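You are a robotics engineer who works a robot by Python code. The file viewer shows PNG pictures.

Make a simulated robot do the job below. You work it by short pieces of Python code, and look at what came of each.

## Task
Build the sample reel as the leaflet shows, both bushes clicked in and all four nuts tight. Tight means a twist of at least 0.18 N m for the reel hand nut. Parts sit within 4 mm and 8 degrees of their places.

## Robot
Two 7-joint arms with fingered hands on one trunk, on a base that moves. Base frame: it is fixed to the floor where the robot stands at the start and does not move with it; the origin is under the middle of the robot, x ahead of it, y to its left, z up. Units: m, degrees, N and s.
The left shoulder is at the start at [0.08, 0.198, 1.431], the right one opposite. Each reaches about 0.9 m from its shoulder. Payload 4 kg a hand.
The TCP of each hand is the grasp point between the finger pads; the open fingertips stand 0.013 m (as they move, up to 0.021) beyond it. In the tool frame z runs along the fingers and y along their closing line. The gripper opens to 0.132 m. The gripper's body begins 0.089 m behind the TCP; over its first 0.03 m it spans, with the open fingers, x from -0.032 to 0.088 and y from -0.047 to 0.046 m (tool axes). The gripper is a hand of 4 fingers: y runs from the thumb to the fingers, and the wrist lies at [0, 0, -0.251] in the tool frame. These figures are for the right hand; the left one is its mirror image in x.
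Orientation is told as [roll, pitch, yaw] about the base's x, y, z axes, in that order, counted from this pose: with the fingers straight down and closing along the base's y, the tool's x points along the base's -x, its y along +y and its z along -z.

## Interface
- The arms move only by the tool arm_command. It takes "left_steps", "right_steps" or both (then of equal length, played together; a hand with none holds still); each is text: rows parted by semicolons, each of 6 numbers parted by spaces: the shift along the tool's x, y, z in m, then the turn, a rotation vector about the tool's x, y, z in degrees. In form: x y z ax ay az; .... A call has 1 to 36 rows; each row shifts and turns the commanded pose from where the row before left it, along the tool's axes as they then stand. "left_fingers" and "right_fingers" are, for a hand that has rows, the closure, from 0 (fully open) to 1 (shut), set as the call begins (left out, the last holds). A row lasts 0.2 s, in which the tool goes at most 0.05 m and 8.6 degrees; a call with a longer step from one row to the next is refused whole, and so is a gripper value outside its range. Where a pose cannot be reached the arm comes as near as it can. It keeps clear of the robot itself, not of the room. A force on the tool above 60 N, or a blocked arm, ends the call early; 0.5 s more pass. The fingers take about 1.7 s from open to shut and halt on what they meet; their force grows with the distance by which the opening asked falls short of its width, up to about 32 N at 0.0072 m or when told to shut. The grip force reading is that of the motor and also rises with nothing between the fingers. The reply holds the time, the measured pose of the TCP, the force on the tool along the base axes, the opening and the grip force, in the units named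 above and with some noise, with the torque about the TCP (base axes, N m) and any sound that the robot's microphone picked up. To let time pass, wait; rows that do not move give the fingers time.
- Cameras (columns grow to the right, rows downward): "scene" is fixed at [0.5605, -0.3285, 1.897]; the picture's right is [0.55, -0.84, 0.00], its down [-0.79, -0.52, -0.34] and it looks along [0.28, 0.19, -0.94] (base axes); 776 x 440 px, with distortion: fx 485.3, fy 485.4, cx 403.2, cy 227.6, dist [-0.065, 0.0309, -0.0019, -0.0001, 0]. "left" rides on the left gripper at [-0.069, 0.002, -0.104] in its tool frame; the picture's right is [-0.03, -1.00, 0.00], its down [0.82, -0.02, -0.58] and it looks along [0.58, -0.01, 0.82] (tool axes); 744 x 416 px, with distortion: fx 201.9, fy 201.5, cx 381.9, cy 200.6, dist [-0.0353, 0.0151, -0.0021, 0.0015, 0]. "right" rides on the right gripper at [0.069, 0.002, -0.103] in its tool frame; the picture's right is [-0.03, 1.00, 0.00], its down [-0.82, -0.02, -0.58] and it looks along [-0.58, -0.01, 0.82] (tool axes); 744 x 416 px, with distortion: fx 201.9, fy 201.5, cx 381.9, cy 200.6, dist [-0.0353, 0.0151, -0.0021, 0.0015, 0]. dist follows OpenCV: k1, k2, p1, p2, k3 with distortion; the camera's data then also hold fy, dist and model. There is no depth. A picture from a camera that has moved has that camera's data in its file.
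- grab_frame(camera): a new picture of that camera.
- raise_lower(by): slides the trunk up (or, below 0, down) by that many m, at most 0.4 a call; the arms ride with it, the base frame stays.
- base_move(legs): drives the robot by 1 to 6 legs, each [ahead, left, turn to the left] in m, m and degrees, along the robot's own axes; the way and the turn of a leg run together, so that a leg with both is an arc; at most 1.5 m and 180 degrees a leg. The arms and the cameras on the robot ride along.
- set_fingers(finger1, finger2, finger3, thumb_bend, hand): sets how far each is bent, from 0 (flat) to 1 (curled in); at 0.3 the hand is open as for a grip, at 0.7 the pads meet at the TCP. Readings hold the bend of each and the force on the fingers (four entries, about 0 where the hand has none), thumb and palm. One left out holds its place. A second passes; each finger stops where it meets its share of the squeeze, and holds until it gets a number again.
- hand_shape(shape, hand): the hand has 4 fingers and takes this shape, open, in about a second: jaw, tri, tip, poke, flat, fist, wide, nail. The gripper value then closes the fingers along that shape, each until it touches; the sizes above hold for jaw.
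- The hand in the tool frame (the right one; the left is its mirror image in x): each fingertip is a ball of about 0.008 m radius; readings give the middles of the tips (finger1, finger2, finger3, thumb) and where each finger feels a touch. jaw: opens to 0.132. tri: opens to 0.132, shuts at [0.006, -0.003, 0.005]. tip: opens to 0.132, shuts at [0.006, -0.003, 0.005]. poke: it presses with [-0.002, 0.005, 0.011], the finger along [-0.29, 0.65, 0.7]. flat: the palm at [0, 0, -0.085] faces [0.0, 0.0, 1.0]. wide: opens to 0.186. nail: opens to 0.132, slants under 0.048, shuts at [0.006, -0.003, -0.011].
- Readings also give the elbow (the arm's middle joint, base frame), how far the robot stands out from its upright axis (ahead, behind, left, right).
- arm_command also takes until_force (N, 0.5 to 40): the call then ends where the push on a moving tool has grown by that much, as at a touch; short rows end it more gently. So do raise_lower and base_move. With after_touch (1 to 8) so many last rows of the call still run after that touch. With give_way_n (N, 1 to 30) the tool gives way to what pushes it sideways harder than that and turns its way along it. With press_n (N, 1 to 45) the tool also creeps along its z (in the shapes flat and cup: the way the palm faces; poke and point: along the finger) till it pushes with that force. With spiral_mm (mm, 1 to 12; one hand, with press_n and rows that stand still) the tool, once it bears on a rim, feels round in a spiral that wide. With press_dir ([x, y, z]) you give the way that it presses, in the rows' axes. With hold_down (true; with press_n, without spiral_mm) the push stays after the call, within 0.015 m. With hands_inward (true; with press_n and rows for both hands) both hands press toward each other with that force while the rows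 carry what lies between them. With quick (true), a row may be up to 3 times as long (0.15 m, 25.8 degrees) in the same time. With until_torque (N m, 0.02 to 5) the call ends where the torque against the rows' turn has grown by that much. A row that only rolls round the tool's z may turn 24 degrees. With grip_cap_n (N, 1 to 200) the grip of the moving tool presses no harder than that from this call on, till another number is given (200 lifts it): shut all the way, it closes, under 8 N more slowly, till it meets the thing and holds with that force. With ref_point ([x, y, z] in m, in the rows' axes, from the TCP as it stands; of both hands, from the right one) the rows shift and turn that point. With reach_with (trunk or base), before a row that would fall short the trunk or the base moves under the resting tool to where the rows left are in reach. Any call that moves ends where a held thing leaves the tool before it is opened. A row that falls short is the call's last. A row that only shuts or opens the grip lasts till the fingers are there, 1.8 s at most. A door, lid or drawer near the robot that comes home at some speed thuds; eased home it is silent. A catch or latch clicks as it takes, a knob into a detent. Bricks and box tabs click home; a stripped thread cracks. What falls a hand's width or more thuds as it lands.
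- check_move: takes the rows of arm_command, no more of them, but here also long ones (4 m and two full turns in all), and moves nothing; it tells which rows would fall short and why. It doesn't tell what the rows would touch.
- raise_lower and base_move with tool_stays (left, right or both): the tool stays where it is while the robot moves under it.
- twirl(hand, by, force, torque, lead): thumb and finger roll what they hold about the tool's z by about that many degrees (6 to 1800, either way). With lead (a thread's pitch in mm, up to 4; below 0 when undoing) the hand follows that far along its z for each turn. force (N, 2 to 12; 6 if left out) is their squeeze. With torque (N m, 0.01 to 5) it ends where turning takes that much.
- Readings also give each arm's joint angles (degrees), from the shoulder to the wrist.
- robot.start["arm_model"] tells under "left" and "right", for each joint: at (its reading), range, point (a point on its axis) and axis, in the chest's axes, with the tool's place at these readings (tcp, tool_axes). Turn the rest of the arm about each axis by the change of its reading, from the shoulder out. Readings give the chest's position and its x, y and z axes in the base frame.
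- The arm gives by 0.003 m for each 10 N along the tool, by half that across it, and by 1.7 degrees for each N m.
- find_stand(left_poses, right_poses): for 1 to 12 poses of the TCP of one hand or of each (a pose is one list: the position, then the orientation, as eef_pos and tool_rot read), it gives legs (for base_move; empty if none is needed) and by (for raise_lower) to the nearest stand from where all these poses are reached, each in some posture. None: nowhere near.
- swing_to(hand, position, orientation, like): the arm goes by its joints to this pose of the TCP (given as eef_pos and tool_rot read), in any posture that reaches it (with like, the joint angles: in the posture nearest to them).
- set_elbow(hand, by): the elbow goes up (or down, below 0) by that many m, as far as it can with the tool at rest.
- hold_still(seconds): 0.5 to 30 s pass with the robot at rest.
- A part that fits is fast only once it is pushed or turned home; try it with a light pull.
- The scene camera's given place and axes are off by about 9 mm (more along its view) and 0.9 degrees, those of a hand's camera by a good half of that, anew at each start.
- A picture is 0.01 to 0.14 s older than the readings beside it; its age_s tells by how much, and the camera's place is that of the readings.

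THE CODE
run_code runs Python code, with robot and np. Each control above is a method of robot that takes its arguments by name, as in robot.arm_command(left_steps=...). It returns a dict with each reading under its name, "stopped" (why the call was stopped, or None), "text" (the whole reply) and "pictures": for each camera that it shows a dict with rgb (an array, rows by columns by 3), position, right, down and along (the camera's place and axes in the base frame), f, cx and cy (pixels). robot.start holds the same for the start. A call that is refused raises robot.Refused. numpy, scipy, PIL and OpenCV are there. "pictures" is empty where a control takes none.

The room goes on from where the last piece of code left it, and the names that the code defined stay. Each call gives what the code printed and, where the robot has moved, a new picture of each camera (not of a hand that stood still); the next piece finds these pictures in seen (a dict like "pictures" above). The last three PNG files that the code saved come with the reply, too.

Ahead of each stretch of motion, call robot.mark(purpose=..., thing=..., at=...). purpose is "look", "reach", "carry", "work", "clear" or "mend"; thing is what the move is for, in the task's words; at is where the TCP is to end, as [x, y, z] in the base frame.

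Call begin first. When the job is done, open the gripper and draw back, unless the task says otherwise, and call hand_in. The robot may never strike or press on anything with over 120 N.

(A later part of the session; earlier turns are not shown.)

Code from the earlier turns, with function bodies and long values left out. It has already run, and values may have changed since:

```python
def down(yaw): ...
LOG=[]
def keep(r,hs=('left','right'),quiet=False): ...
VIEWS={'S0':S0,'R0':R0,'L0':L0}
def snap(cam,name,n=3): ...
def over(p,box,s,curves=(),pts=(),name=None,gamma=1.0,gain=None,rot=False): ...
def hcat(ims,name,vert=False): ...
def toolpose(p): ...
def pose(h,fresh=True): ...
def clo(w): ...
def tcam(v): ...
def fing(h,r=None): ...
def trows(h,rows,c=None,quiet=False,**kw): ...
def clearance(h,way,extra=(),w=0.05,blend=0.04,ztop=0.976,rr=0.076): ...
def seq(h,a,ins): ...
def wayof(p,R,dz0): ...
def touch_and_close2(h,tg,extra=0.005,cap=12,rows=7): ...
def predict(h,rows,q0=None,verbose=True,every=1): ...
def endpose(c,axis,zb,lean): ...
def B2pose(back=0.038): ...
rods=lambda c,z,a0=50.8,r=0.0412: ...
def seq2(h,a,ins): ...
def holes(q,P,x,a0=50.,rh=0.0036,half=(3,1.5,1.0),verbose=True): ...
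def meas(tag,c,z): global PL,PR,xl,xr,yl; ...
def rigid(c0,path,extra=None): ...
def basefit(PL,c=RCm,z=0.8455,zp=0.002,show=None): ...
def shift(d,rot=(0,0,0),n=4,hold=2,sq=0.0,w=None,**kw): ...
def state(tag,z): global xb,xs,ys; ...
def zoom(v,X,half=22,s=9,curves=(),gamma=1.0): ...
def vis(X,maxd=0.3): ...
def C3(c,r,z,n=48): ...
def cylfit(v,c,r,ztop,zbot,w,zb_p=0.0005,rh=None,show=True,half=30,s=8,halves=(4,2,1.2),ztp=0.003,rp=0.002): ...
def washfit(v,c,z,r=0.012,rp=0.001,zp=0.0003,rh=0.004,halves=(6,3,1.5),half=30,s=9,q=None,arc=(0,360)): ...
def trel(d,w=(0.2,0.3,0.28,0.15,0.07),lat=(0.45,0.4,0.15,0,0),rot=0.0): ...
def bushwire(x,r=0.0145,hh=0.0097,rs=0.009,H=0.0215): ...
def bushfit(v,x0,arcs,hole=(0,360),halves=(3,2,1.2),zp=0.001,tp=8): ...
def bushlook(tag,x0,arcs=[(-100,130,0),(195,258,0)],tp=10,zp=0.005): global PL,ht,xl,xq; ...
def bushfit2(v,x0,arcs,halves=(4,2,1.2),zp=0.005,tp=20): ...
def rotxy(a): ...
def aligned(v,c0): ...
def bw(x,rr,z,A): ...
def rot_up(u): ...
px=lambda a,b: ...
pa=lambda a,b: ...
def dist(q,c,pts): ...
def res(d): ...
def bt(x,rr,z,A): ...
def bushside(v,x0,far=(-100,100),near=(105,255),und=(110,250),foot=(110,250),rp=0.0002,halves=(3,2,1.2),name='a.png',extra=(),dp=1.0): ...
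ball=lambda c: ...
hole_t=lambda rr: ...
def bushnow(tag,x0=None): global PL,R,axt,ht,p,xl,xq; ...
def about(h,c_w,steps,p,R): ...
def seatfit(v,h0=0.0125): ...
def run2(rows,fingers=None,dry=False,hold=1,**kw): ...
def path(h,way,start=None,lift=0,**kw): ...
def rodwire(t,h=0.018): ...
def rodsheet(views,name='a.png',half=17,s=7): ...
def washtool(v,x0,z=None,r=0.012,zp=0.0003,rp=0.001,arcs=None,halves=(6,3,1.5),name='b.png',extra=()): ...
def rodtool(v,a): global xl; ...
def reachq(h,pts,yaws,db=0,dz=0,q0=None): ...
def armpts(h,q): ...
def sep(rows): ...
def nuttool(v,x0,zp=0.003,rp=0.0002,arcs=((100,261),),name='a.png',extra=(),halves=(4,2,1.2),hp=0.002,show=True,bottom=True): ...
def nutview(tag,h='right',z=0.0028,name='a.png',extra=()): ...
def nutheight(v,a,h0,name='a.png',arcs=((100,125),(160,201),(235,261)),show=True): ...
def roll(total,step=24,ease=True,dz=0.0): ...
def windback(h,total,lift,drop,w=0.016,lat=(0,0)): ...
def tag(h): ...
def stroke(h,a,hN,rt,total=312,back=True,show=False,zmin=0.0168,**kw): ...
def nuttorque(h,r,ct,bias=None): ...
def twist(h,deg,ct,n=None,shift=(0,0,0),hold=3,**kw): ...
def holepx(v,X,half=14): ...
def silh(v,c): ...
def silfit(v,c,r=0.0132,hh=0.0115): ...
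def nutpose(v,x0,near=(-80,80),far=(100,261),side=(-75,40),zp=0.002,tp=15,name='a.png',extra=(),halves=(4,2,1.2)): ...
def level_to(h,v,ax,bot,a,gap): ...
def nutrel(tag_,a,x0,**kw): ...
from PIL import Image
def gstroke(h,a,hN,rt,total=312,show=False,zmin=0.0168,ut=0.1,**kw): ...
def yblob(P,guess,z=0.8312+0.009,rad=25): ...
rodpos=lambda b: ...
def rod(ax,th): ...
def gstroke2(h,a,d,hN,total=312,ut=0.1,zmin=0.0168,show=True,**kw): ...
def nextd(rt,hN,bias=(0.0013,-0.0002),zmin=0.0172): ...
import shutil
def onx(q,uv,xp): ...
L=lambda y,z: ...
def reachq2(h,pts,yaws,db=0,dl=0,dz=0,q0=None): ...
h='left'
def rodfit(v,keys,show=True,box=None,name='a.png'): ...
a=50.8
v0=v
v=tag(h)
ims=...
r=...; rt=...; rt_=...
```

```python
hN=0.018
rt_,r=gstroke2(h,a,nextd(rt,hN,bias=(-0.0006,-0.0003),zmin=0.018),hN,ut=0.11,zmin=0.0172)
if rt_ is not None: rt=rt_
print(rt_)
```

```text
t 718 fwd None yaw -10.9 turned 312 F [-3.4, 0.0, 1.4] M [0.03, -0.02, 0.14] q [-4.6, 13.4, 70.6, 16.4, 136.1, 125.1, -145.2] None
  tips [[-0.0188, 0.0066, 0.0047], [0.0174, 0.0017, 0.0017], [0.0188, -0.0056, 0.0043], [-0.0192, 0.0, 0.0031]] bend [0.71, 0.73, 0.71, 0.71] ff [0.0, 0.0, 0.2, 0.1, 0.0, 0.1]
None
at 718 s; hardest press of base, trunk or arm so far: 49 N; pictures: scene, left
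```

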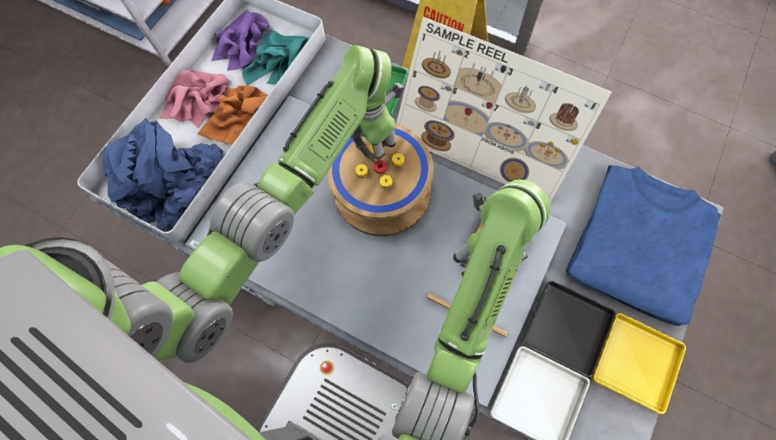

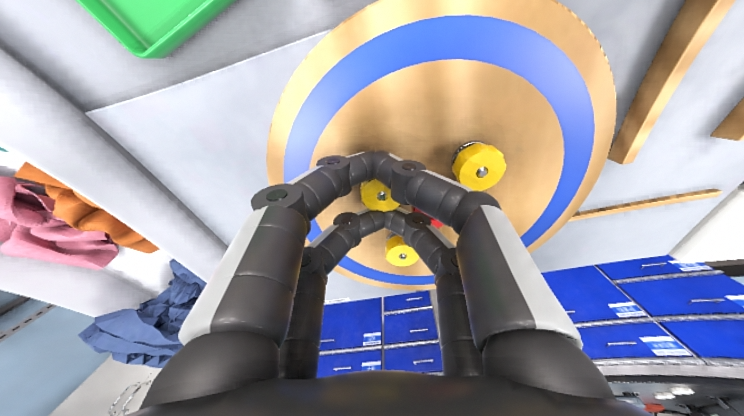

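```python
v=tag(h); snap(h,v,1); rt1,xr=rodtool(v,a); fz=rt1[2]+0.0187; print('TCP over flange',fz,rt1,xr)
lift=0.0265-fz
rows=[np.array([0,0,-lift*0.3,0,0,0]),np.array([0,0,-lift*0.7,0,0,-8.0])]+roll(-83)
r=trows(h,rows,c=clo(0.016)); assert not r['stopped']
v=tag(h); snap(h,v,3); rt,xr=rodtool(v,a); print(rt,rt[2]+0.0187,xr)
x_,o_=rodfit(v,(50.8,),show=False); p,R=toolpose(VIEWS[v]); nt=R.T@(np.r_[o_[50.8],x_[2]+0.0174]-p); print('nut in tool',nt)
assert np.linalg.norm(nt[:2]-rt[:2])<0.002
ct=np.array([0.0184,0,0.005])
d=np.array([nt[0]-0.0184,nt[1],rt[2]+0.0187-0.0170])
r=trows(h,[np.zeros(6)]+[np.r_[d[0]*p,d[1]*p,d[2]*q,0,0,0] for p,q in ((0.4,0),(0.4,0.25),(0.2,0.45),(0,0.3))],c=clo(0.036),grip_cap_n=32); assert not r['stopped']
v=tag(h); snap(h,v,3); rt,xr=rodtool(v,a); print(rt,rt[2]+0.0187)
x_,o_=rodfit(v,(50.8,),show=False); p,R=toolpose(VIEWS[v]); nt=R.T@(np.r_[o_[50.8],x_[2]+0.0174]-p); print('nut in tool',nt)
qt=tcam(v); over(qt,(310,160,460,270),8,[C3(rt,0.002,rt[2],16),C3([0.0184,0],0.0127,rt[2]+0.0013,36)],name='a.png')
```

```text
TCP over flange 0.01808941405116314 [ 0.001  -0.0002 -0.0006] [ 0.9317 -0.0229  0.9528 -0.0623 -0.1557  0.0883  0.1041]
t=719.5 stopped: None
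  L [0.9593, 0.0103, 0.9801] [0.1, 0.0, 80.2] F [0.4, 0.6, -0.2] M [0.03, 0.04, 0.0] w 0.0159 g 0.0 q [-4.5, 14.6, 59.2, 33.6, 128.2, 137.0, -62.0] chest z 1.3501
  * hardest press of base, trunk or arm so far : 49 N
  * stops so far : 1
  tips [[-0.0183, 0.0161, 0.0049], [0.0184, 0.0159, 0.0065], [0.0171, -0.0168, 0.0047], [-0.0193, -0.0161, 0.0052]] bend [0.65, 0.65, 0.65, 0.65] ff [0.1, 0.0, 0.1, 0.0, 0.0, 0.0]
[ 0.0011 -0.0003  0.0078] 0.02648492754286743 [ 0.9333 -0.0228  0.9519 -0.0965  0.0082  0.0883  0.1041]
50.8 r 41.4 az 51.9 (model 51.8)
nut in tool [ 0.0011 -0.0001  0.0091]
t=721.2 stopped: None
  L [0.963, 0.0254, 0.9705] [0.1, 0.1, 80.0] F [0.0, 0.0, -0.2] M [-0.02, 0.03, -0.02] w 0.0357 g 0.1 q [-2.7, 15.6, 56.9, 33.6, 129.8, 134.8, -62.5] chest z 1.35
  * hardest press of base, trunk or arm so far : 49 N
  * stops so far : 1
  tips [[-0.0176, 0.0264, 0.0054], [0.0174, 0.0261, 0.0057], [0.0189, -0.0265, 0.0044], [-0.0191, -0.0256, 0.0043]] bend [0.59, 0.59, 0.59, 0.59] ff [0.0, 0.1, 0.0, 0.0, 0.0, 0.0]
[ 0.0174 -0.     -0.0017] 0.01697559284981127
50.8 r 40.6 az 51.7 (model 51.8)
nut in tool [ 0.0181  0.0003 -0.0004]
at 721 s; hardest press of base, trunk or arm so far: 49 N; pictures: scene, left, a.png
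```

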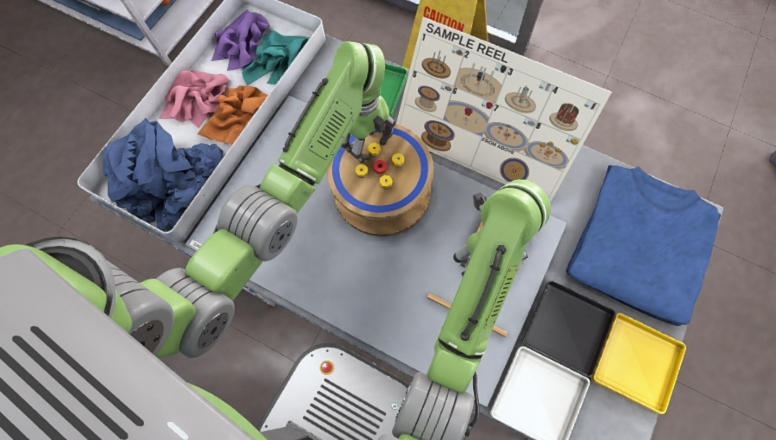

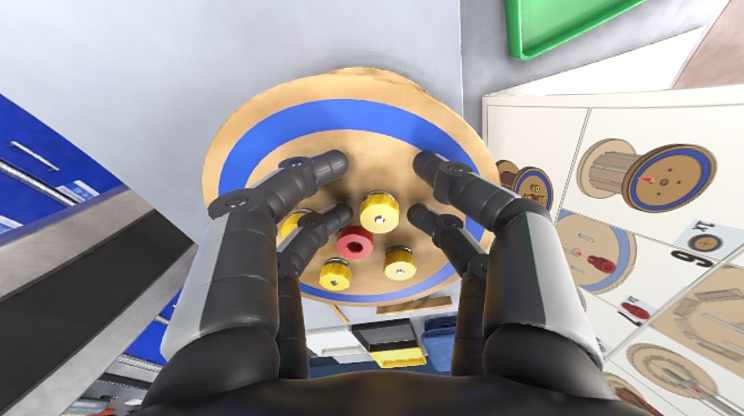

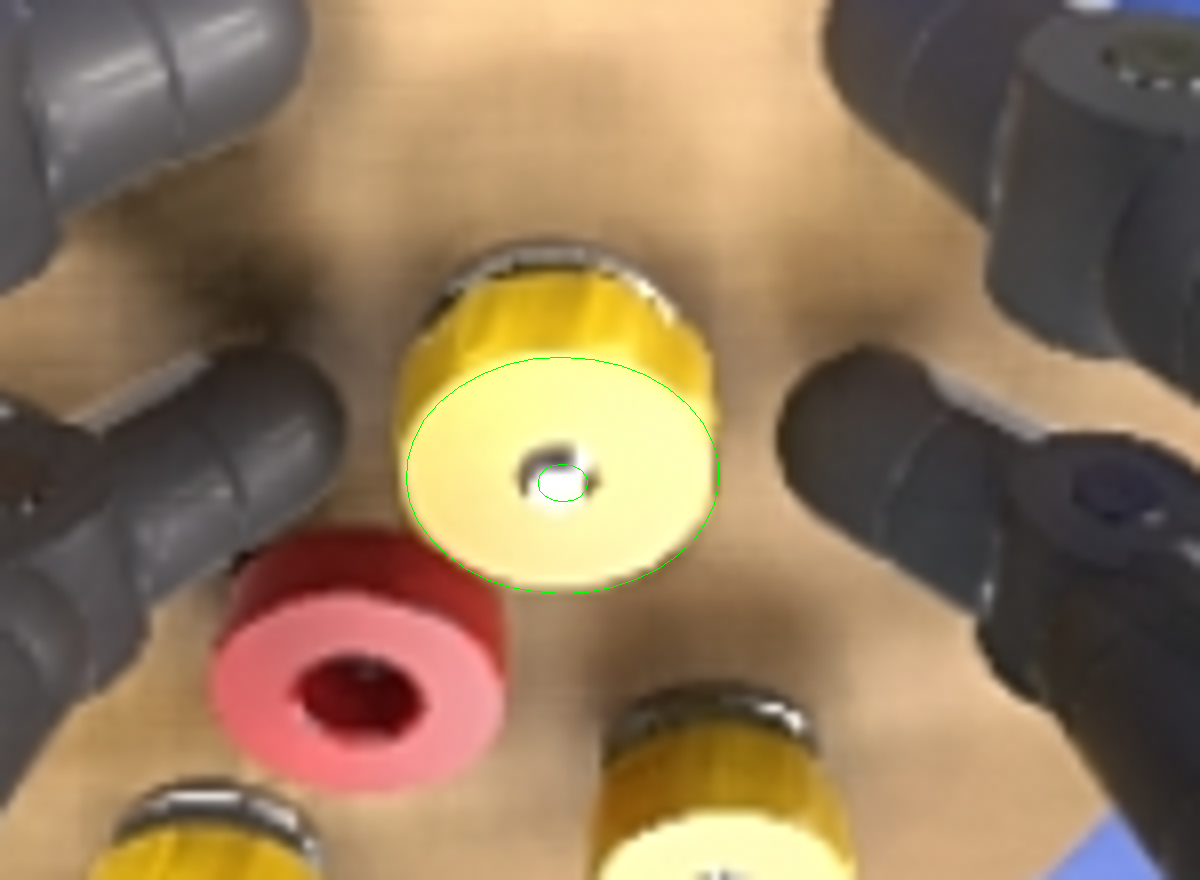

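```python
r=keep(robot.set_fingers(finger2=0.78,finger3=0.78,hand=h),hs=(h,)); fing(h); assert not r['stopped']
ct=np.array([0.0181,0.0002,0.005])
vb=tag(h); snap(h,vb,3)
assert np.linalg.norm(r[h+'_contact_force'])<4
r,T,Ft=twist(h,15,ct); print(r[h+'_moment'])
vc=tag(h); snap(h,vc,3)
ims=[Image.fromarray(VIEWS[k]['rgb'].astype(np.uint8)).crop((335,180,425,255)).resize((630,525),Image.BICUBIC) for k in (vb,vc)]
hcat(ims,'a.png')
```

```text
t=722.1 stopped: None
  L [0.9631, 0.0253, 0.97] [0.1, 0.0, 80.0] F [0.0, 0.2, 0.5] M [0.03, 0.04, -0.01] w 0.037 g 9.3 q [-2.8, 15.5, 56.9, 33.6, 129.8, 134.7, -62.4] chest z 1.35
  * left_mean force : [-0.16, -0.1, -0.02]
  * left_touch : [None, [0.0184, 0.0127, 0.0046], [0.0187, -0.0132, 0.0042], None]
  * hardest press of base, trunk or arm so far : 49 N
  * stops so far : 1
  tips [[-0.0176, 0.0264, 0.0054], [0.0179, 0.0185, 0.0052], [0.0179, -0.018, 0.0031], [-0.0191, -0.0256, 0.0043]] bend [0.59, 0.64, 0.64, 0.59] ff [0.0, 9.4, 9.2, 0.0, 0.0, 0.0]
t 723.8 yaw 65.4 torque 0.217 Ftool [1.  1.5 0.1] ff [0.1, 12.0, 10.6, 0.0, 0.0] tips [[-17.6, 26.4, 5.4], [17.9, 18.5, 5.2], [17.9, -18.0, 3.1], [-19.1, -25.6, 4.3]] None None
[0.06, -0.01, 0.19]
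at 724 s; hardest press of base, trunk or arm so far: 49 N; pictures: scene, left, a.png
```

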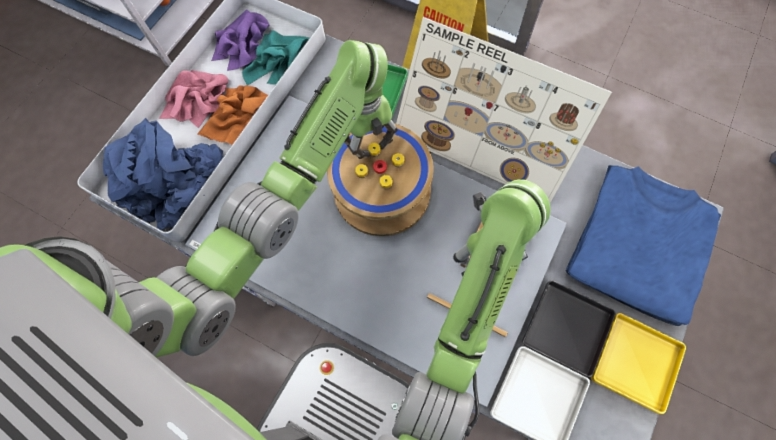

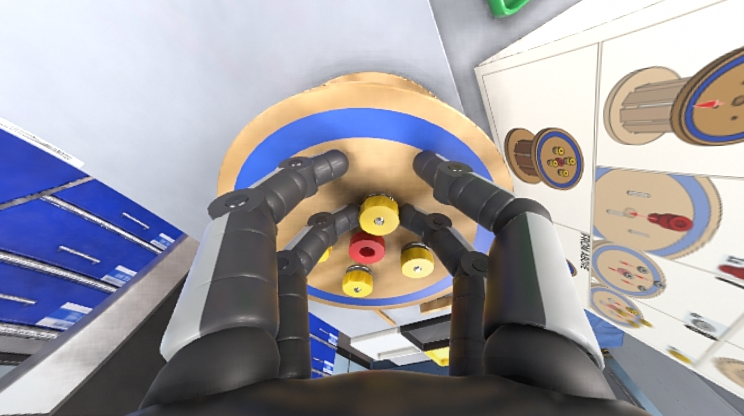

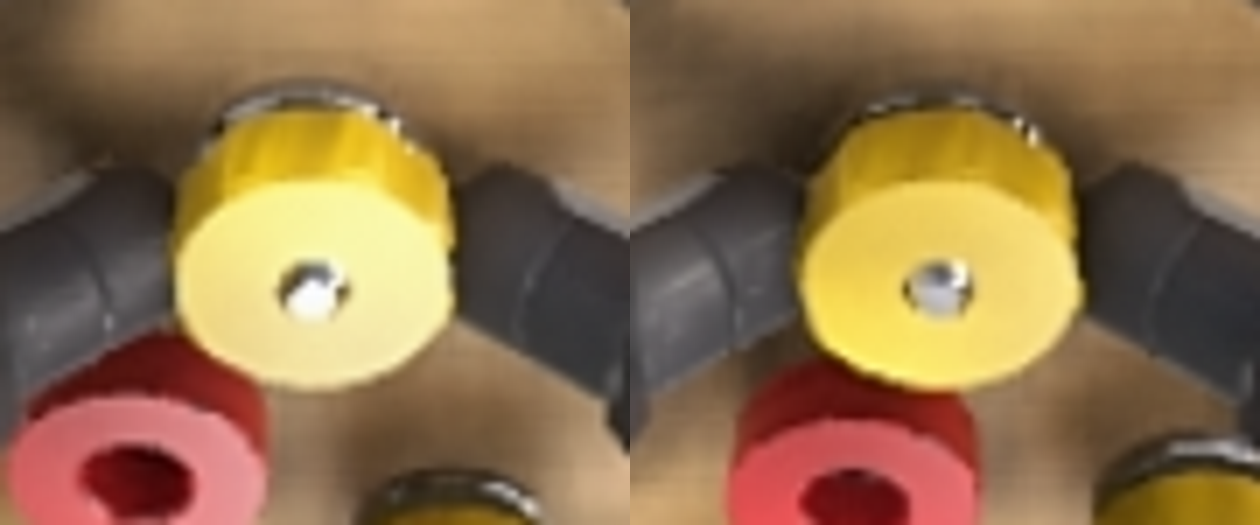

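```python
r,T,Ft=twist(h,9,ct,shift=(0.0001,0.0002,0)); Ts=[T]
for i in range(2):
    r=keep(robot.hold_still(seconds=0.5),quiet=True); Ts.append(nuttorque(h,r,ct)[0])
print(np.round(Ts,3),np.mean(Ts),r[h+'_mean force'],r[h+'_moment'])
vd=tag(h); snap(h,vd,3)
ims=[Image.fromarray(VIEWS[k]['rgb'].astype(np.uint8)).crop((335,180,425,255)).resize((630,525),Image.BICUBIC) for k in (vc,vd)]
hcat(ims,'a.png')
```

```text
t 725.1 yaw 56.1 torque 0.223 Ftool [2.2 0.7 0.2] ff [0.0, 12.7, 10.9, 0.0, 0.0] tips [[-17.6, 26.4, 5.4], [17.9, 18.5, 5.2], [17.9, -18.0, 3.1], [-19.1, -25.6, 4.3]] None None
[0.223 0.206 0.205] 0.21135477565379346 [-1.96, -1.34, -0.03] [0.03, 0.0, 0.19]
at 726 s; hardest press of base, trunk or arm so far: 49 N; pictures: scene, left, a.png
```

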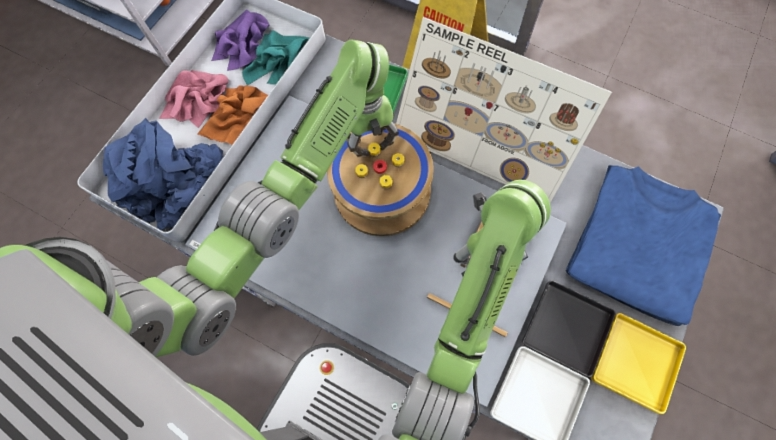

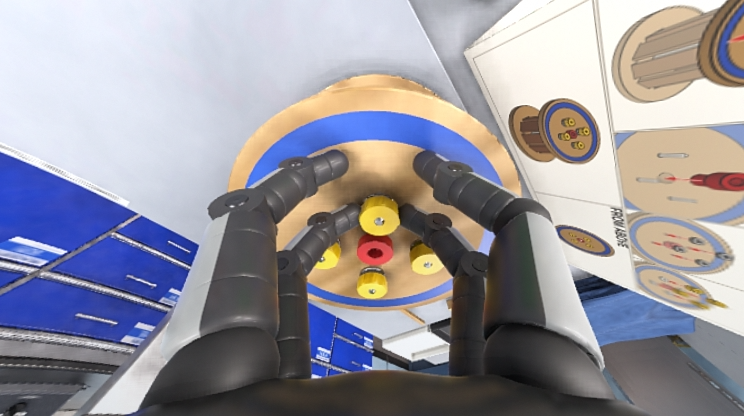

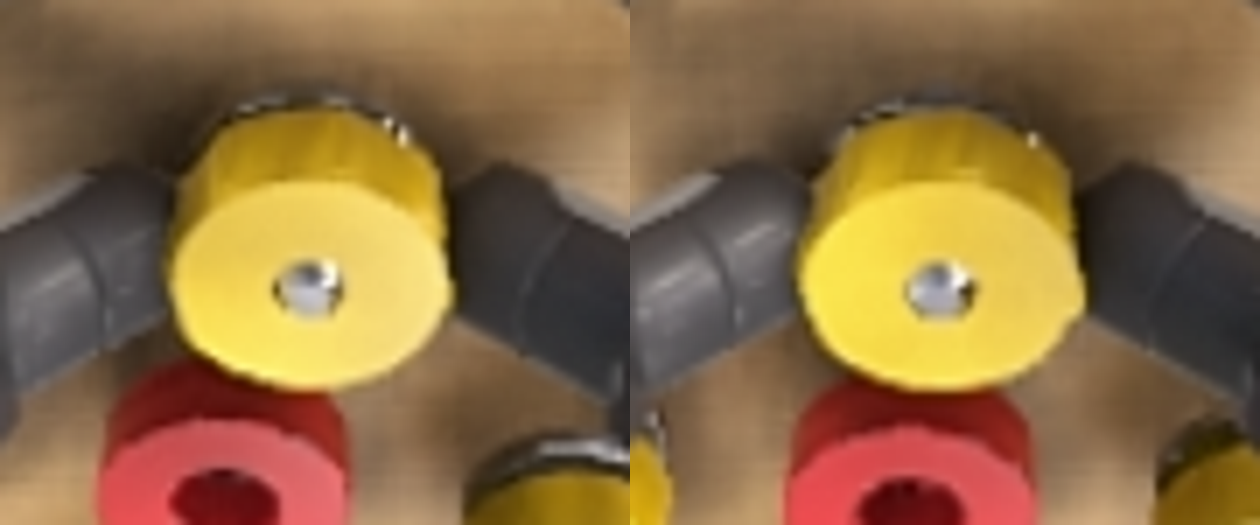

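```python
for hh in ('left','right'):
    free=[l[hh+'_moment'][2] for l in LOG if hh+'_moment' in l and sum(l[hh+'_finger forces'])<0.6 and l[hh+'_grip_width']>0.012 and np.linalg.norm(l[hh+'_contact_force'])<1.8]
    print(hh,len(free),'zero',np.mean(free[-120:]).round(4),np.std(free[-120:]).round(4))
r,T,Ft=twist(h,6,ct,shift=(0.0002,0.0001,0)); Ts=[T]
for i in range(2):
    r=keep(robot.hold_still(seconds=0.5),quiet=True); Ts.append(nuttorque(h,r,ct)[0])
print(np.round(Ts,3),np.mean(Ts),r[h+'_mean force'],r[h+'_moment'])
ve=tag(h); snap(h,ve,3)
ims=[Image.fromarray(VIEWS[k]['rgb'].astype(np.uint8)).crop((335,180,425,255)).resize((630,525),Image.BICUBIC) for k in (vd,ve)]
hcat(ims,'a.png')
```

```text
left 223 zero 0.0007 0.0199
right 146 zero -0.0026 0.0224
t 727.2 yaw 50.3 torque 0.219 Ftool [ 1.9 -0.   0.4] ff [0.0, 12.7, 11.1, 0.0, 0.0] tips [[-17.6, 26.4, 5.4], [17.9, 18.5, 5.2], [17.3, -17.6, 4.8], [-19.1, -25.6, 4.3]] None None
[0.219 0.204 0.18 ] 0.20084991581568531 [-1.16, -1.41, -0.21] [-0.02, 0.01, 0.18]
at 728 s; hardest press of base, trunk or arm so far: 49 N; pictures: scene, left, a.png
```

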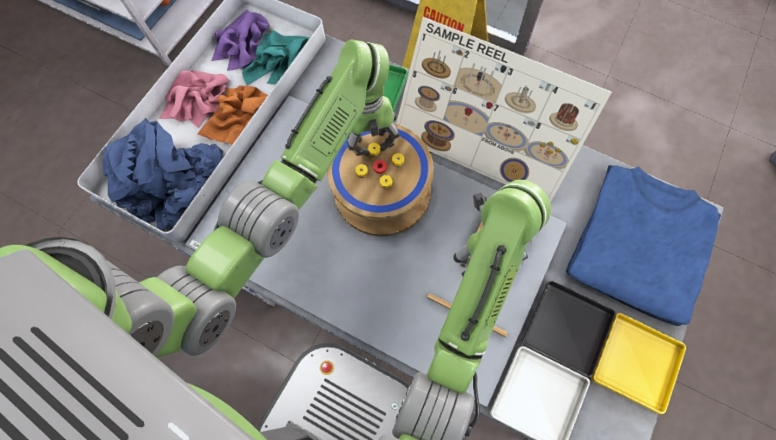

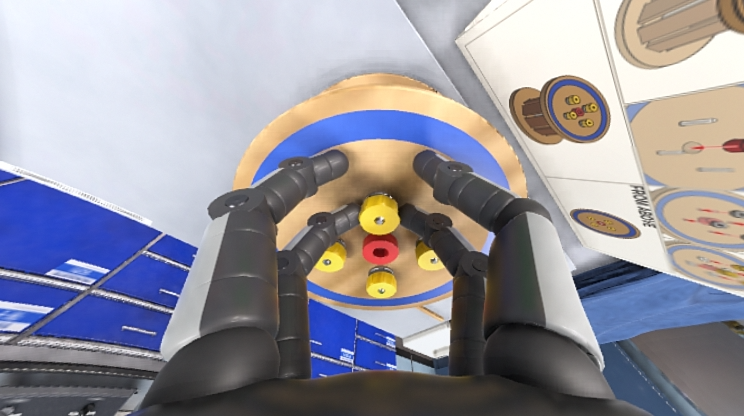

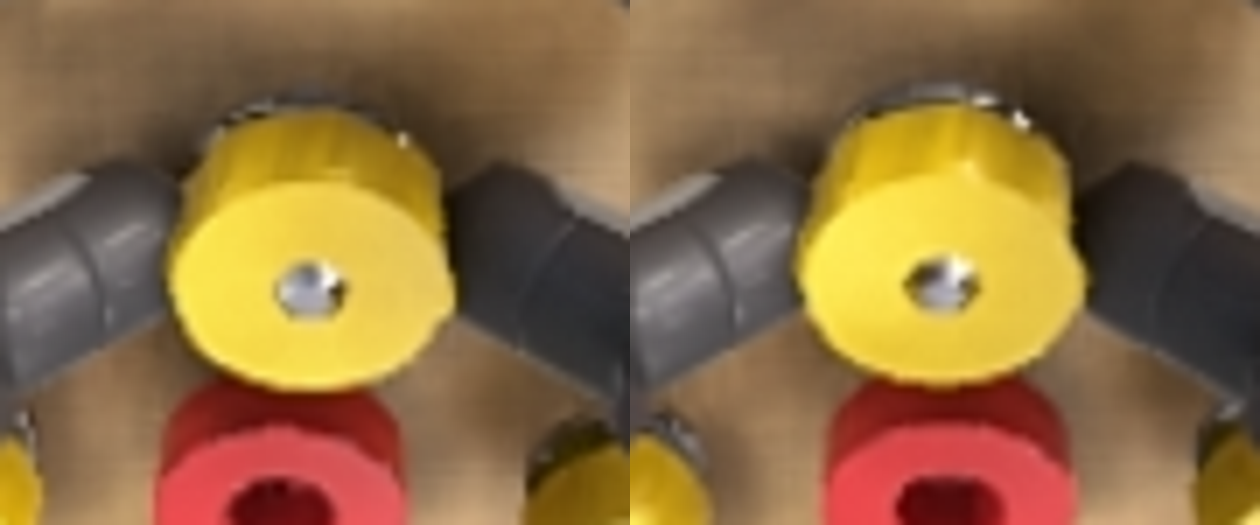

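```python
for k in (vb,vc,vd,ve):
    print(k); x_,o_=rodfit(k,(230.8,50.8),show=False); d=o_[230.8]-o_[50.8]; print('   line az %.1f'%(np.degrees(np.arctan2(d[1],d[0]))%360),x_[:3].round(4))
seen_=set()
for l in LOG:
    for hh in ('left','right'):
        if hh+'_finger forces' in l and max(l[hh+'_finger forces'])>7.5:
            key=(hh,l[hh+'_shape'],round(l[hh+'_grip_width'],2),round(l[hh+'_gripper_force']/3))
            if key in seen_: continue
            seen_.add(key); print('%.0f'%l['clock'],hh,l[hh+'_shape'],'w',l[hh+'_grip_width'],'g',l[hh+'_gripper_force'],l[hh+'_finger forces'])
```

```text
L274
230.8 r 41.6 az 231.9 (model 231.2)
50.8 r 40.8 az 52.6 (model 51.8)
   line az 232.3 [ 0.9332 -0.0228  0.9537]
L275
230.8 r 41.9 az 232.4 (model 231.2)
50.8 r 41.1 az 51.6 (model 51.8)
   line az 232.0 [ 0.9324 -0.0234  0.9526]
L276
230.8 r 41.4 az 232.3 (model 231.2)
50.8 r 41.0 az 51.7 (model 51.8)
   line az 232.0 [ 0.9327 -0.0232  0.953 ]
L277
230.8 r 41.6 az 231.9 (model 231.2)
50.8 r 41.2 az 51.4 (model 51.8)
   line az 231.7 [ 0.933  -0.0229  0.953 ]
45 right jaw w 0.0158 g 9.8 [11.6, 9.5, 11.1, 0.1, 9.6, 0.0]
50 right jaw w 0.016 g 12.5 [13.9, 12.8, 14.2, 0.0, 13.4, 0.1]
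65 left jaw w 0.0358 g 12.2 [10.6, 10.5, 10.2, 0.1, 10.8, 0.0]
72 right tri w 0.0084 g 11.7 [10.9, 10.4, 11.0, 0.0, 10.7, 0.0]
142 right tri w 0.0369 g 12.5 [10.1, 9.7, 10.5, 0.0, 9.4, 0.0]
151 left jaw w 0.008 g 12.0 [9.8, 11.0, 10.7, 0.0, 12.0, 0.0]
242 left jaw w 0.0644 g 0.1 [0.0, 10.1, 7.6, 0.1, 0.0, 0.1]
242 right tri w 0.0645 g 0.1 [8.3, 0.0, 0.1, 0.0, 9.2, 0.0]
256 right tri w 0.0333 g 12.4 [11.3, 11.1, 10.7, 0.0, 11.7, 0.0]
317 right tri w 0.0653 g 0.0 [6.4, 0.1, 0.0, 0.1, 9.1, 0.0]
339 left jaw w 0.0 g 8.5 [21.2, 17.5, 15.3, 0.0, 0.0, 0.0]
341 left jaw w 0.0036 g 0.0 [8.8, 8.5, 0.0, 0.1, 0.0, 0.0]
342 left fingers w 0.002 g 8.9 [9.3, 8.8, 0.6, 0.0, 0.0, 0.0]
361 left fingers w 0.0253 g 6.8 [4.7, 0.0, 0.0, 0.0, 7.6, 0.1]
376 left fingers w 0.0244 g 8.8 [7.0, 0.1, 0.0, 0.0, 10.0, 0.1]
529 right jaw w 0.0159 g 0.0 [2.9, 8.7, 0.3, 0.1, 0.0, 0.0]
539 right fingers w 0.0376 g 10.2 [0.1, 10.5, 9.5, 0.0, 0.0, 0.0]
540 right fingers w 0.0376 g 10.7 [0.0, 11.4, 10.2, 0.0, 0.0, 0.0]
549 right fingers w 0.0229 g 7.9 [8.3, 0.0, 0.0, 0.1, 7.1, 0.0]
665 right fingers w 0.0197 g 20.2 [16.4, 0.0, 0.1, 0.0, 23.2, 0.0]
702 left jaw w 0.0 g 13.9 [8.4, 0.0, 0.0, 0.0, 5.8, 0.1]
722 left fingers w 0.037 g 9.3 [0.0, 9.4, 9.2, 0.0, 0.0, 0.0]
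724 left fingers w 0.037 g 11.1 [0.1, 12.0, 10.6, 0.0, 0.0, 0.1]
at 728 s; hardest press of base, trunk or arm so far: 49 N; pictures: none, as the robot has not moved
```

```python
r=trows(h,[np.zeros(6)]*4,c=1.0,grip_cap_n=18); print(r['stopped'],nuttorque(h,r,ct)[0])
```

```text
t=734.0 stopped: None
  L [0.9697, 0.0217, 0.9688] [-0.1, -0.1, 50.3] F [-0.9, -1.6, -1.9] M [0.01, -0.04, 0.12] w 0.0071 g 18.4 q [-3.2, 17.1, 58.6, 28.3, 132.7, 130.4, -88.9] chest z 1.35
  * left_mean force : [-0.31, -1.09, -1.08]
  * left_touch : [None, [0.0174, 0.0138, 0.0048], [0.0188, -0.0134, 0.0057], None]
  * hardest press of base, trunk or arm so far : 49 N
  * stops so far : 1
  tips [[-0.0186, 0.0059, 0.0037], [0.0179, 0.0185, 0.0052], [0.0173, -0.0176, 0.0048], [-0.0199, -0.0042, 0.0034]] bend [0.71, 0.64, 0.64, 0.72] ff [0.1, 15.6, 16.0, 0.0, 0.0, 0.0]
None 0.11152057228261564
at 734 s; hardest press of base, trunk or arm so far: 49 N; pictures: scene, left
```

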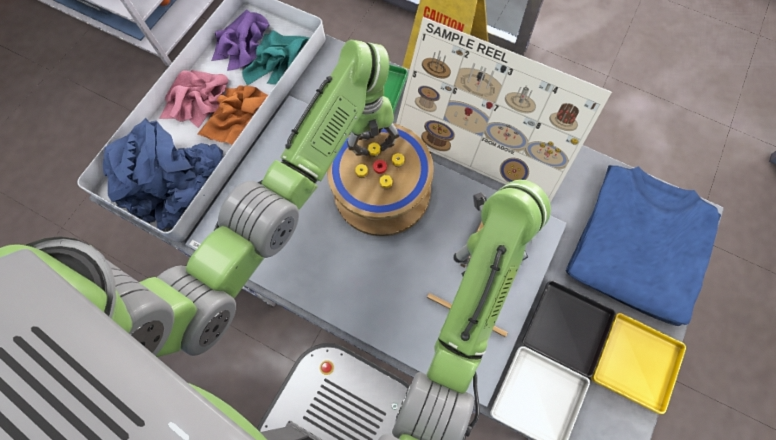

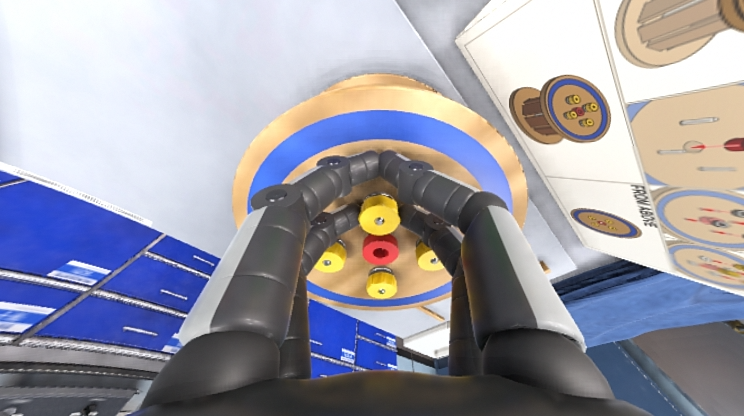

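```python
r,T,Ft=twist(h,10,ct); Ts=[T]
for i in range(2):
    r=keep(robot.hold_still(seconds=0.5),quiet=True); Ts.append(nuttorque(h,r,ct)[0])
print(np.round(Ts,3),np.mean(Ts),r[h+'_mean force'],r[h+'_moment'])
vf=tag(h); snap(h,vf,3)
x_,o_=rodfit(vf,(230.8,50.8),show=False); d=o_[230.8]-o_[50.8]; print('   line az %.1f'%(np.degrees(np.arctan2(d[1],d[0]))%360),x_[:3].round(4))
ims=[Image.fromarray(VIEWS[k]['rgb'].astype(np.uint8)).crop((335,180,425,255)).resize((630,525),Image.BICUBIC) for k in (ve,vf)]
hcat(ims,'a.png')
```

```text
t 737.6 yaw 40.0 torque 0.085 Ftool [4.  1.4 1.2] ff [0.1, 17.4, 15.0, 0.0, 0.0] tips [[-18.6, 5.9, 3.7], [17.7, 18.6, 5.1], [18.2, -16.9, 5.1], [-19.9, -4.2, 3.4]] None None
[0.085 0.055 0.099] 0.07954344325045944 [-4.3, -1.45, -1.02] [-0.01, 0.0, 0.07]
230.8 r 41.6 az 232.6 (model 231.2)
50.8 r 41.2 az 51.4 (model 51.8)
   line az 232.0 [ 0.9328 -0.0235  0.9531]
at 739 s; hardest press of base, trunk or arm so far: 49 N; pictures: scene, left, a.png
```

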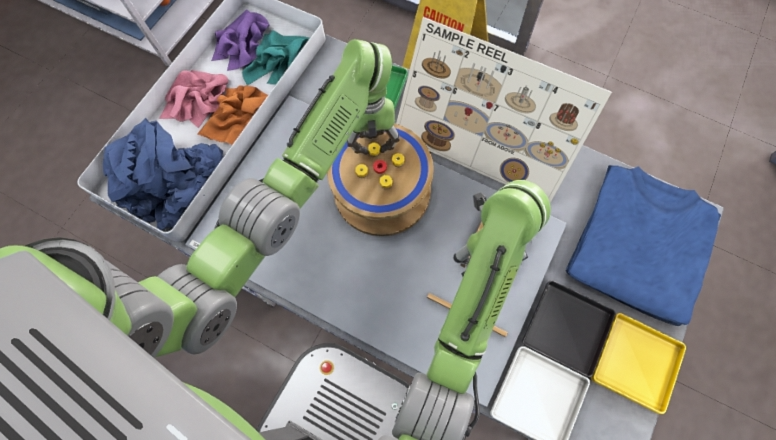

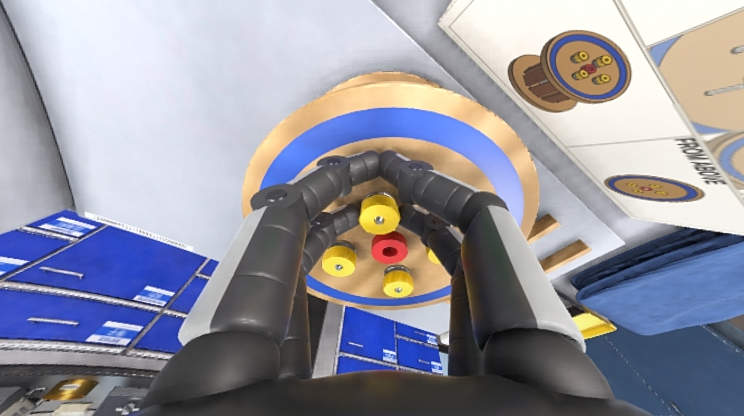

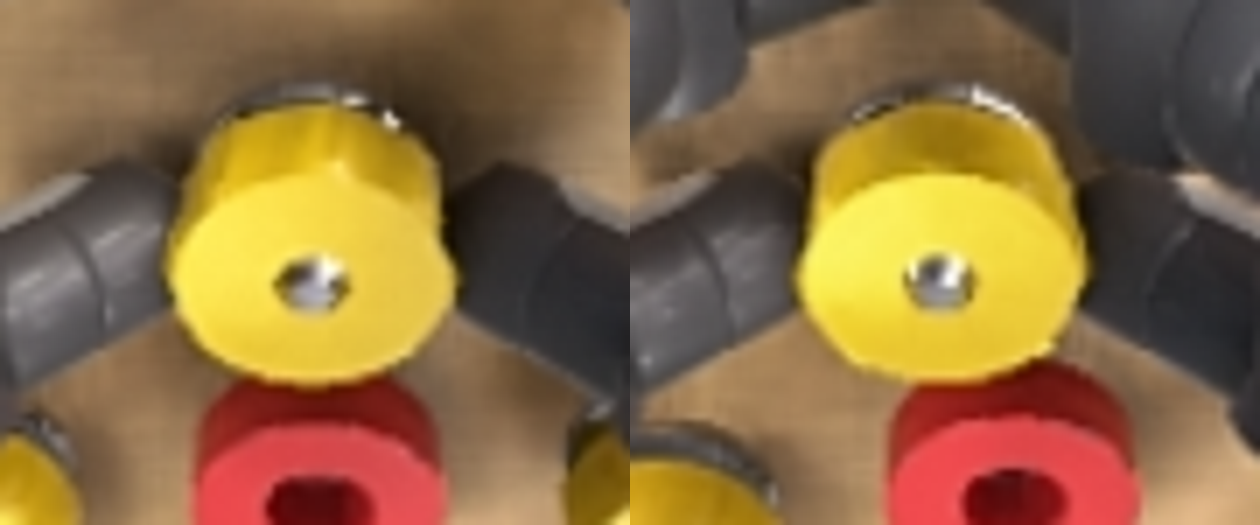

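```python
for i in range(3):
    r,T,Ft=twist(h,9,ct,hold=2)
    if T>0.235 or r['stopped'] or np.linalg.norm(Ft)>6: break
vg=tag(h); snap(h,vg,3)
x_,o_=rodfit(vg,(230.8,50.8),show=False); d=o_[230.8]-o_[50.8]; print('   line az %.1f'%(np.degrees(np.arctan2(d[1],d[0]))%360),x_[:3].round(4))
ims=[Image.fromarray(VIEWS[k]['rgb'].astype(np.uint8)).crop((335,180,425,255)).resize((630,525),Image.BICUBIC) for k in (vf,vg)]
hcat(ims,'a.png')
```

```text
t 742.3 yaw 31.4 torque 0.054 Ftool [ 0.3 -0.4  1.5] ff [0.0, 14.9, 15.2, 0.0, 0.1] tips [[-18.6, 5.9, 3.7], [18.3, 18.7, 5.6], [18.2, -16.9, 5.1], [-19.9, -4.2, 3.4]] None None
t 743.4 yaw 22.4 torque 0.165 Ftool [-0.3 -0.8  0.6] ff [0.0, 15.5, 16.1, 0.1, 0.0] tips [[-18.6, 5.9, 3.7], [18.0, 17.9, 4.2], [18.2, -16.9, 5.1], [-19.9, -4.2, 3.4]] None None
t 744.6 yaw 13.5 torque 0.269 Ftool [0.2 1.6 0.4] ff [0.0, 18.4, 16.9, 0.0, 0.0] tips [[-18.6, 5.9, 3.7], [18.0, 17.9, 4.2], [18.2, -16.9, 5.1], [-19.9, -4.2, 3.4]] None None
230.8 r 41.5 az 232.2 (model 231.2)
50.8 r 41.0 az 51.3 (model 51.8)
   line az 231.8 [ 0.9323 -0.0232  0.9534]
at 745 s; hardest press of base, trunk or arm so far: 49 N; pictures: scene, left, a.png
```

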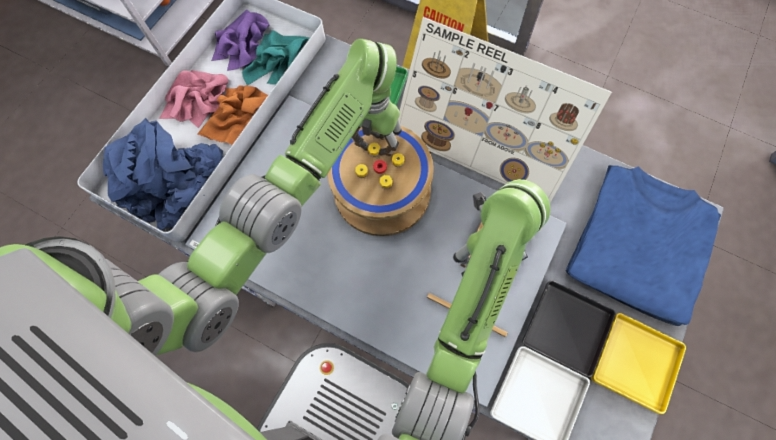

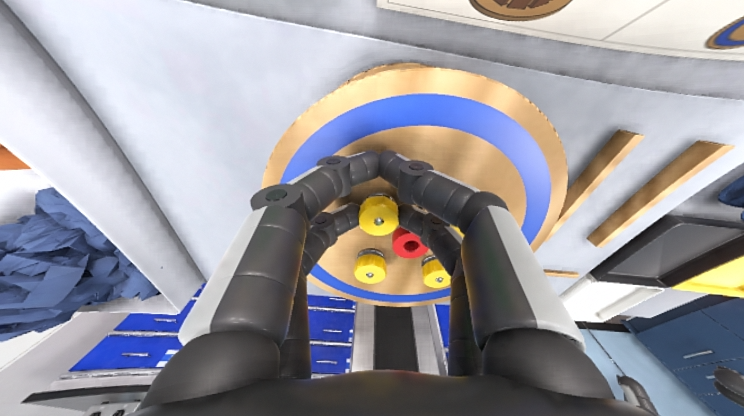

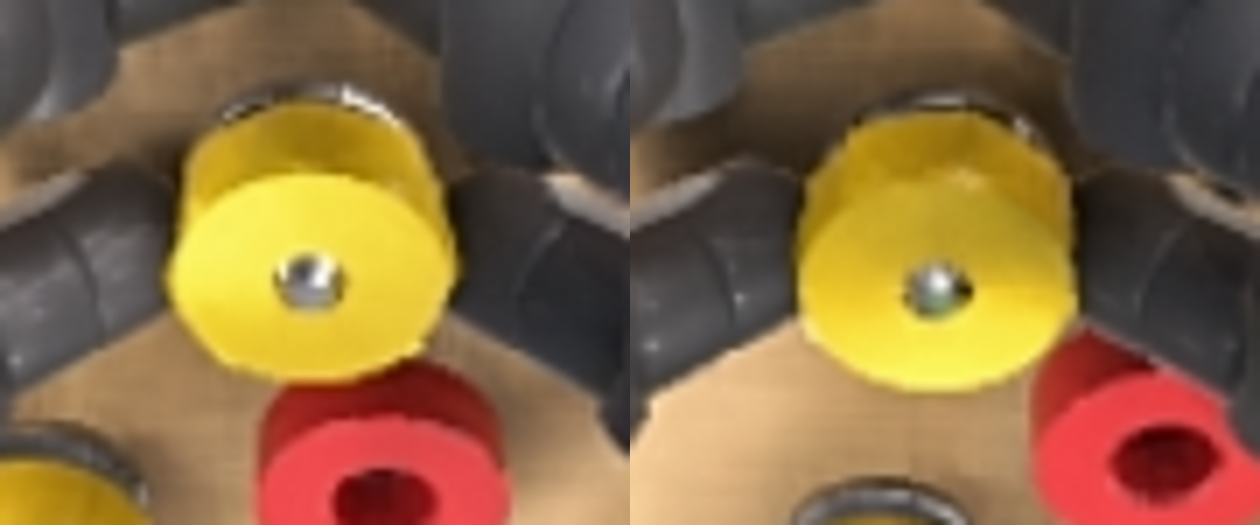

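```python
Ts=[T]
for i in range(2):
    r=keep(robot.hold_still(seconds=0.5),quiet=True); Ts.append(nuttorque(h,r,ct)[0])
print(np.round(Ts,3),np.mean(Ts),r[h+'_mean force'],r[h+'_moment'],r[h+'_touch'])
print([ (l['clock'],l[k]) for l in LOG for k in l if 'heard' in k or 'sound' in k])
```

```text
[0.269 0.219 0.24 ] 0.2424628149769544 [-0.02, 1.68, -0.01] [0.0, -0.02, 0.21] [None, [0.0177, 0.0134, 0.0032], [0.0189, -0.0118, 0.0049], None]
[(29.0, 'snap'), (381.4, 'snap')]
at 748 s; hardest press of base, trunk or arm so far: 49 N; pictures: scene
```

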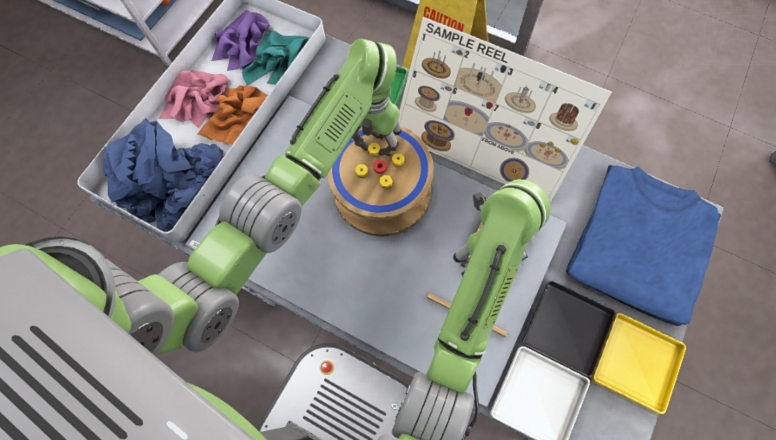

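```python
robot.mark(purpose='clear',thing='hand nut',at=[0.83,0.19,1.02])
r=trows(h,[np.zeros(6),np.zeros(6)]+[np.array([0,0,-z_,0,0,0]) for z_ in (0.008,0.016,0.016)],c=clo(0.031)); print(r['stopped'])
pL,RL=pose(h)
way=[(np.r_[0.84,0.19,1.02],RL)]
rows=path(h,way); print(len(rows),predict(h,rows,verbose=False),clearance(h,way,w=0.13),sep({h:rows}))
```

```text
t=750.6 stopped: None
  L [0.9771, 0.013, 1.0087] [0.1, 0.3, 13.1] F [1.3, 0.1, -0.6] M [0.01, 0.02, -0.03] w 0.03 g 0.0 q [-4.3, 21.0, 65.5, 18.1, 131.4, 132.4, -126.2] chest z 1.3503
  * hardest press of base, trunk or arm so far : 49 N
  * stops so far : 1
  tips [[-0.0187, 0.0222, 0.0051], [0.0174, 0.0243, 0.0047], [0.0178, -0.0233, 0.0048], [-0.0176, -0.0232, 0.0061]] bend [0.61, 0.6, 0.6, 0.61] ff [0.0, 0.1, 0.0, 0.0, 0.0, 0.1]
None
9 (array([0.049, 0.21 , 0.438]), array([  20.0002,  -10.7742,   94.    ,   27.056 ,  123.603 ,  143.1148, -158.2416])) (np.float64(0.0187), np.float64(0.9945)) ('hand-hand, arm axes, hand-arm axis', array([0.202, 0.338, 0.251]))
at 751 s; hardest press of base, trunk or arm so far: 49 N; pictures: scene, left
```

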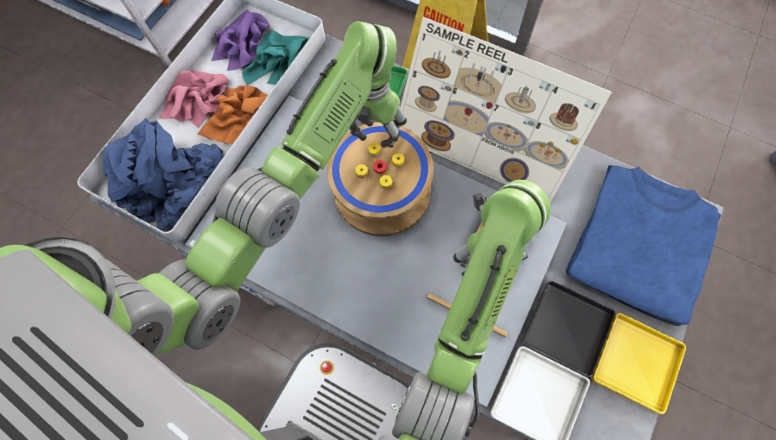

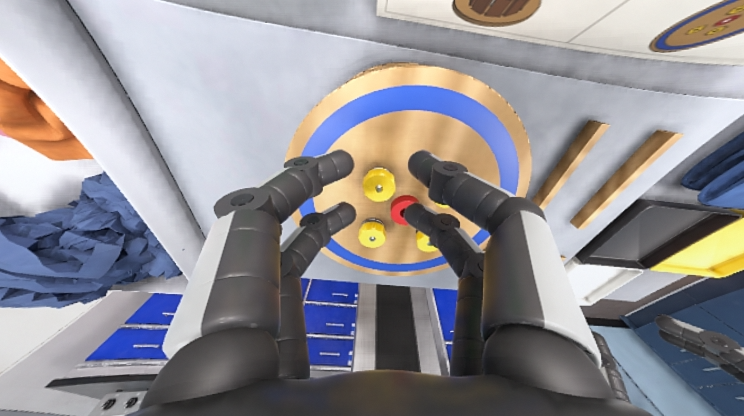

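```python
way=[(np.r_[0.85,0.20,1.02],down(65))]
rows=path(h,way); print(len(rows),predict(h,rows,verbose=False),clearance(h,way,w=0.13))
r=run2({'left':rows,'right':[np.zeros(6)]},fingers={'left':0.0,'right':0.0}); print(r['stopped'])
Ps=snap('scene','Send',5); Pl=snap('left','Lend',5)
Image.fromarray(Ps['rgb'].astype(np.uint8)).crop((300,0,620,260)).resize((1280,1040),Image.BICUBIC).save('a.png')
Image.fromarray(Pl['rgb'].astype(np.uint8)).resize((1488,832),Image.BICUBIC).save('b.png')
Image.fromarray(np.vstack([robot.start['pictures']['scene']['rgb'],Ps['rgb']]).astype(np.uint8)).resize((1164,1320),Image.BICUBIC).save('c.png')
```

```text
10 (array([0.062, 0.222, 0.451]), array([  20.6979,   -5.9878,   87.8006,   29.6755,  122.0292,  145.3494, -108.9043])) (np.float64(0.0187), np.float64(0.9945))
t=753.1 stopped: None
  L [0.8488, 0.2007, 1.0221] [-0.3, 0.3, 64.7] F [-0.8, 0.7, -0.6] M [0.03, -0.02, -0.03] w 0.1319 g 0.0 q [20.9, -6.2, 87.4, 31.1, 121.2, 146.8, -110.2] chest z 1.3501
  R [0.8524, -0.3215, 1.0191] [-0.1, -0.2, -125.3] F [-0.5, 0.0, -0.3] M [-0.03, -0.02, 0.0] w 0.1319 g 0.0 q [-4.9, -26.7, 93.4, 50.1, 70.3, -159.6, 115.5] chest z 1.3501
  * hardest press of base, trunk or arm so far : 49 N
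  * stops so far : 1
None
at 753 s; hardest press of base, trunk or arm so far: 49 N; pictures: scene, right, left, a.png, b.png, c.png
```

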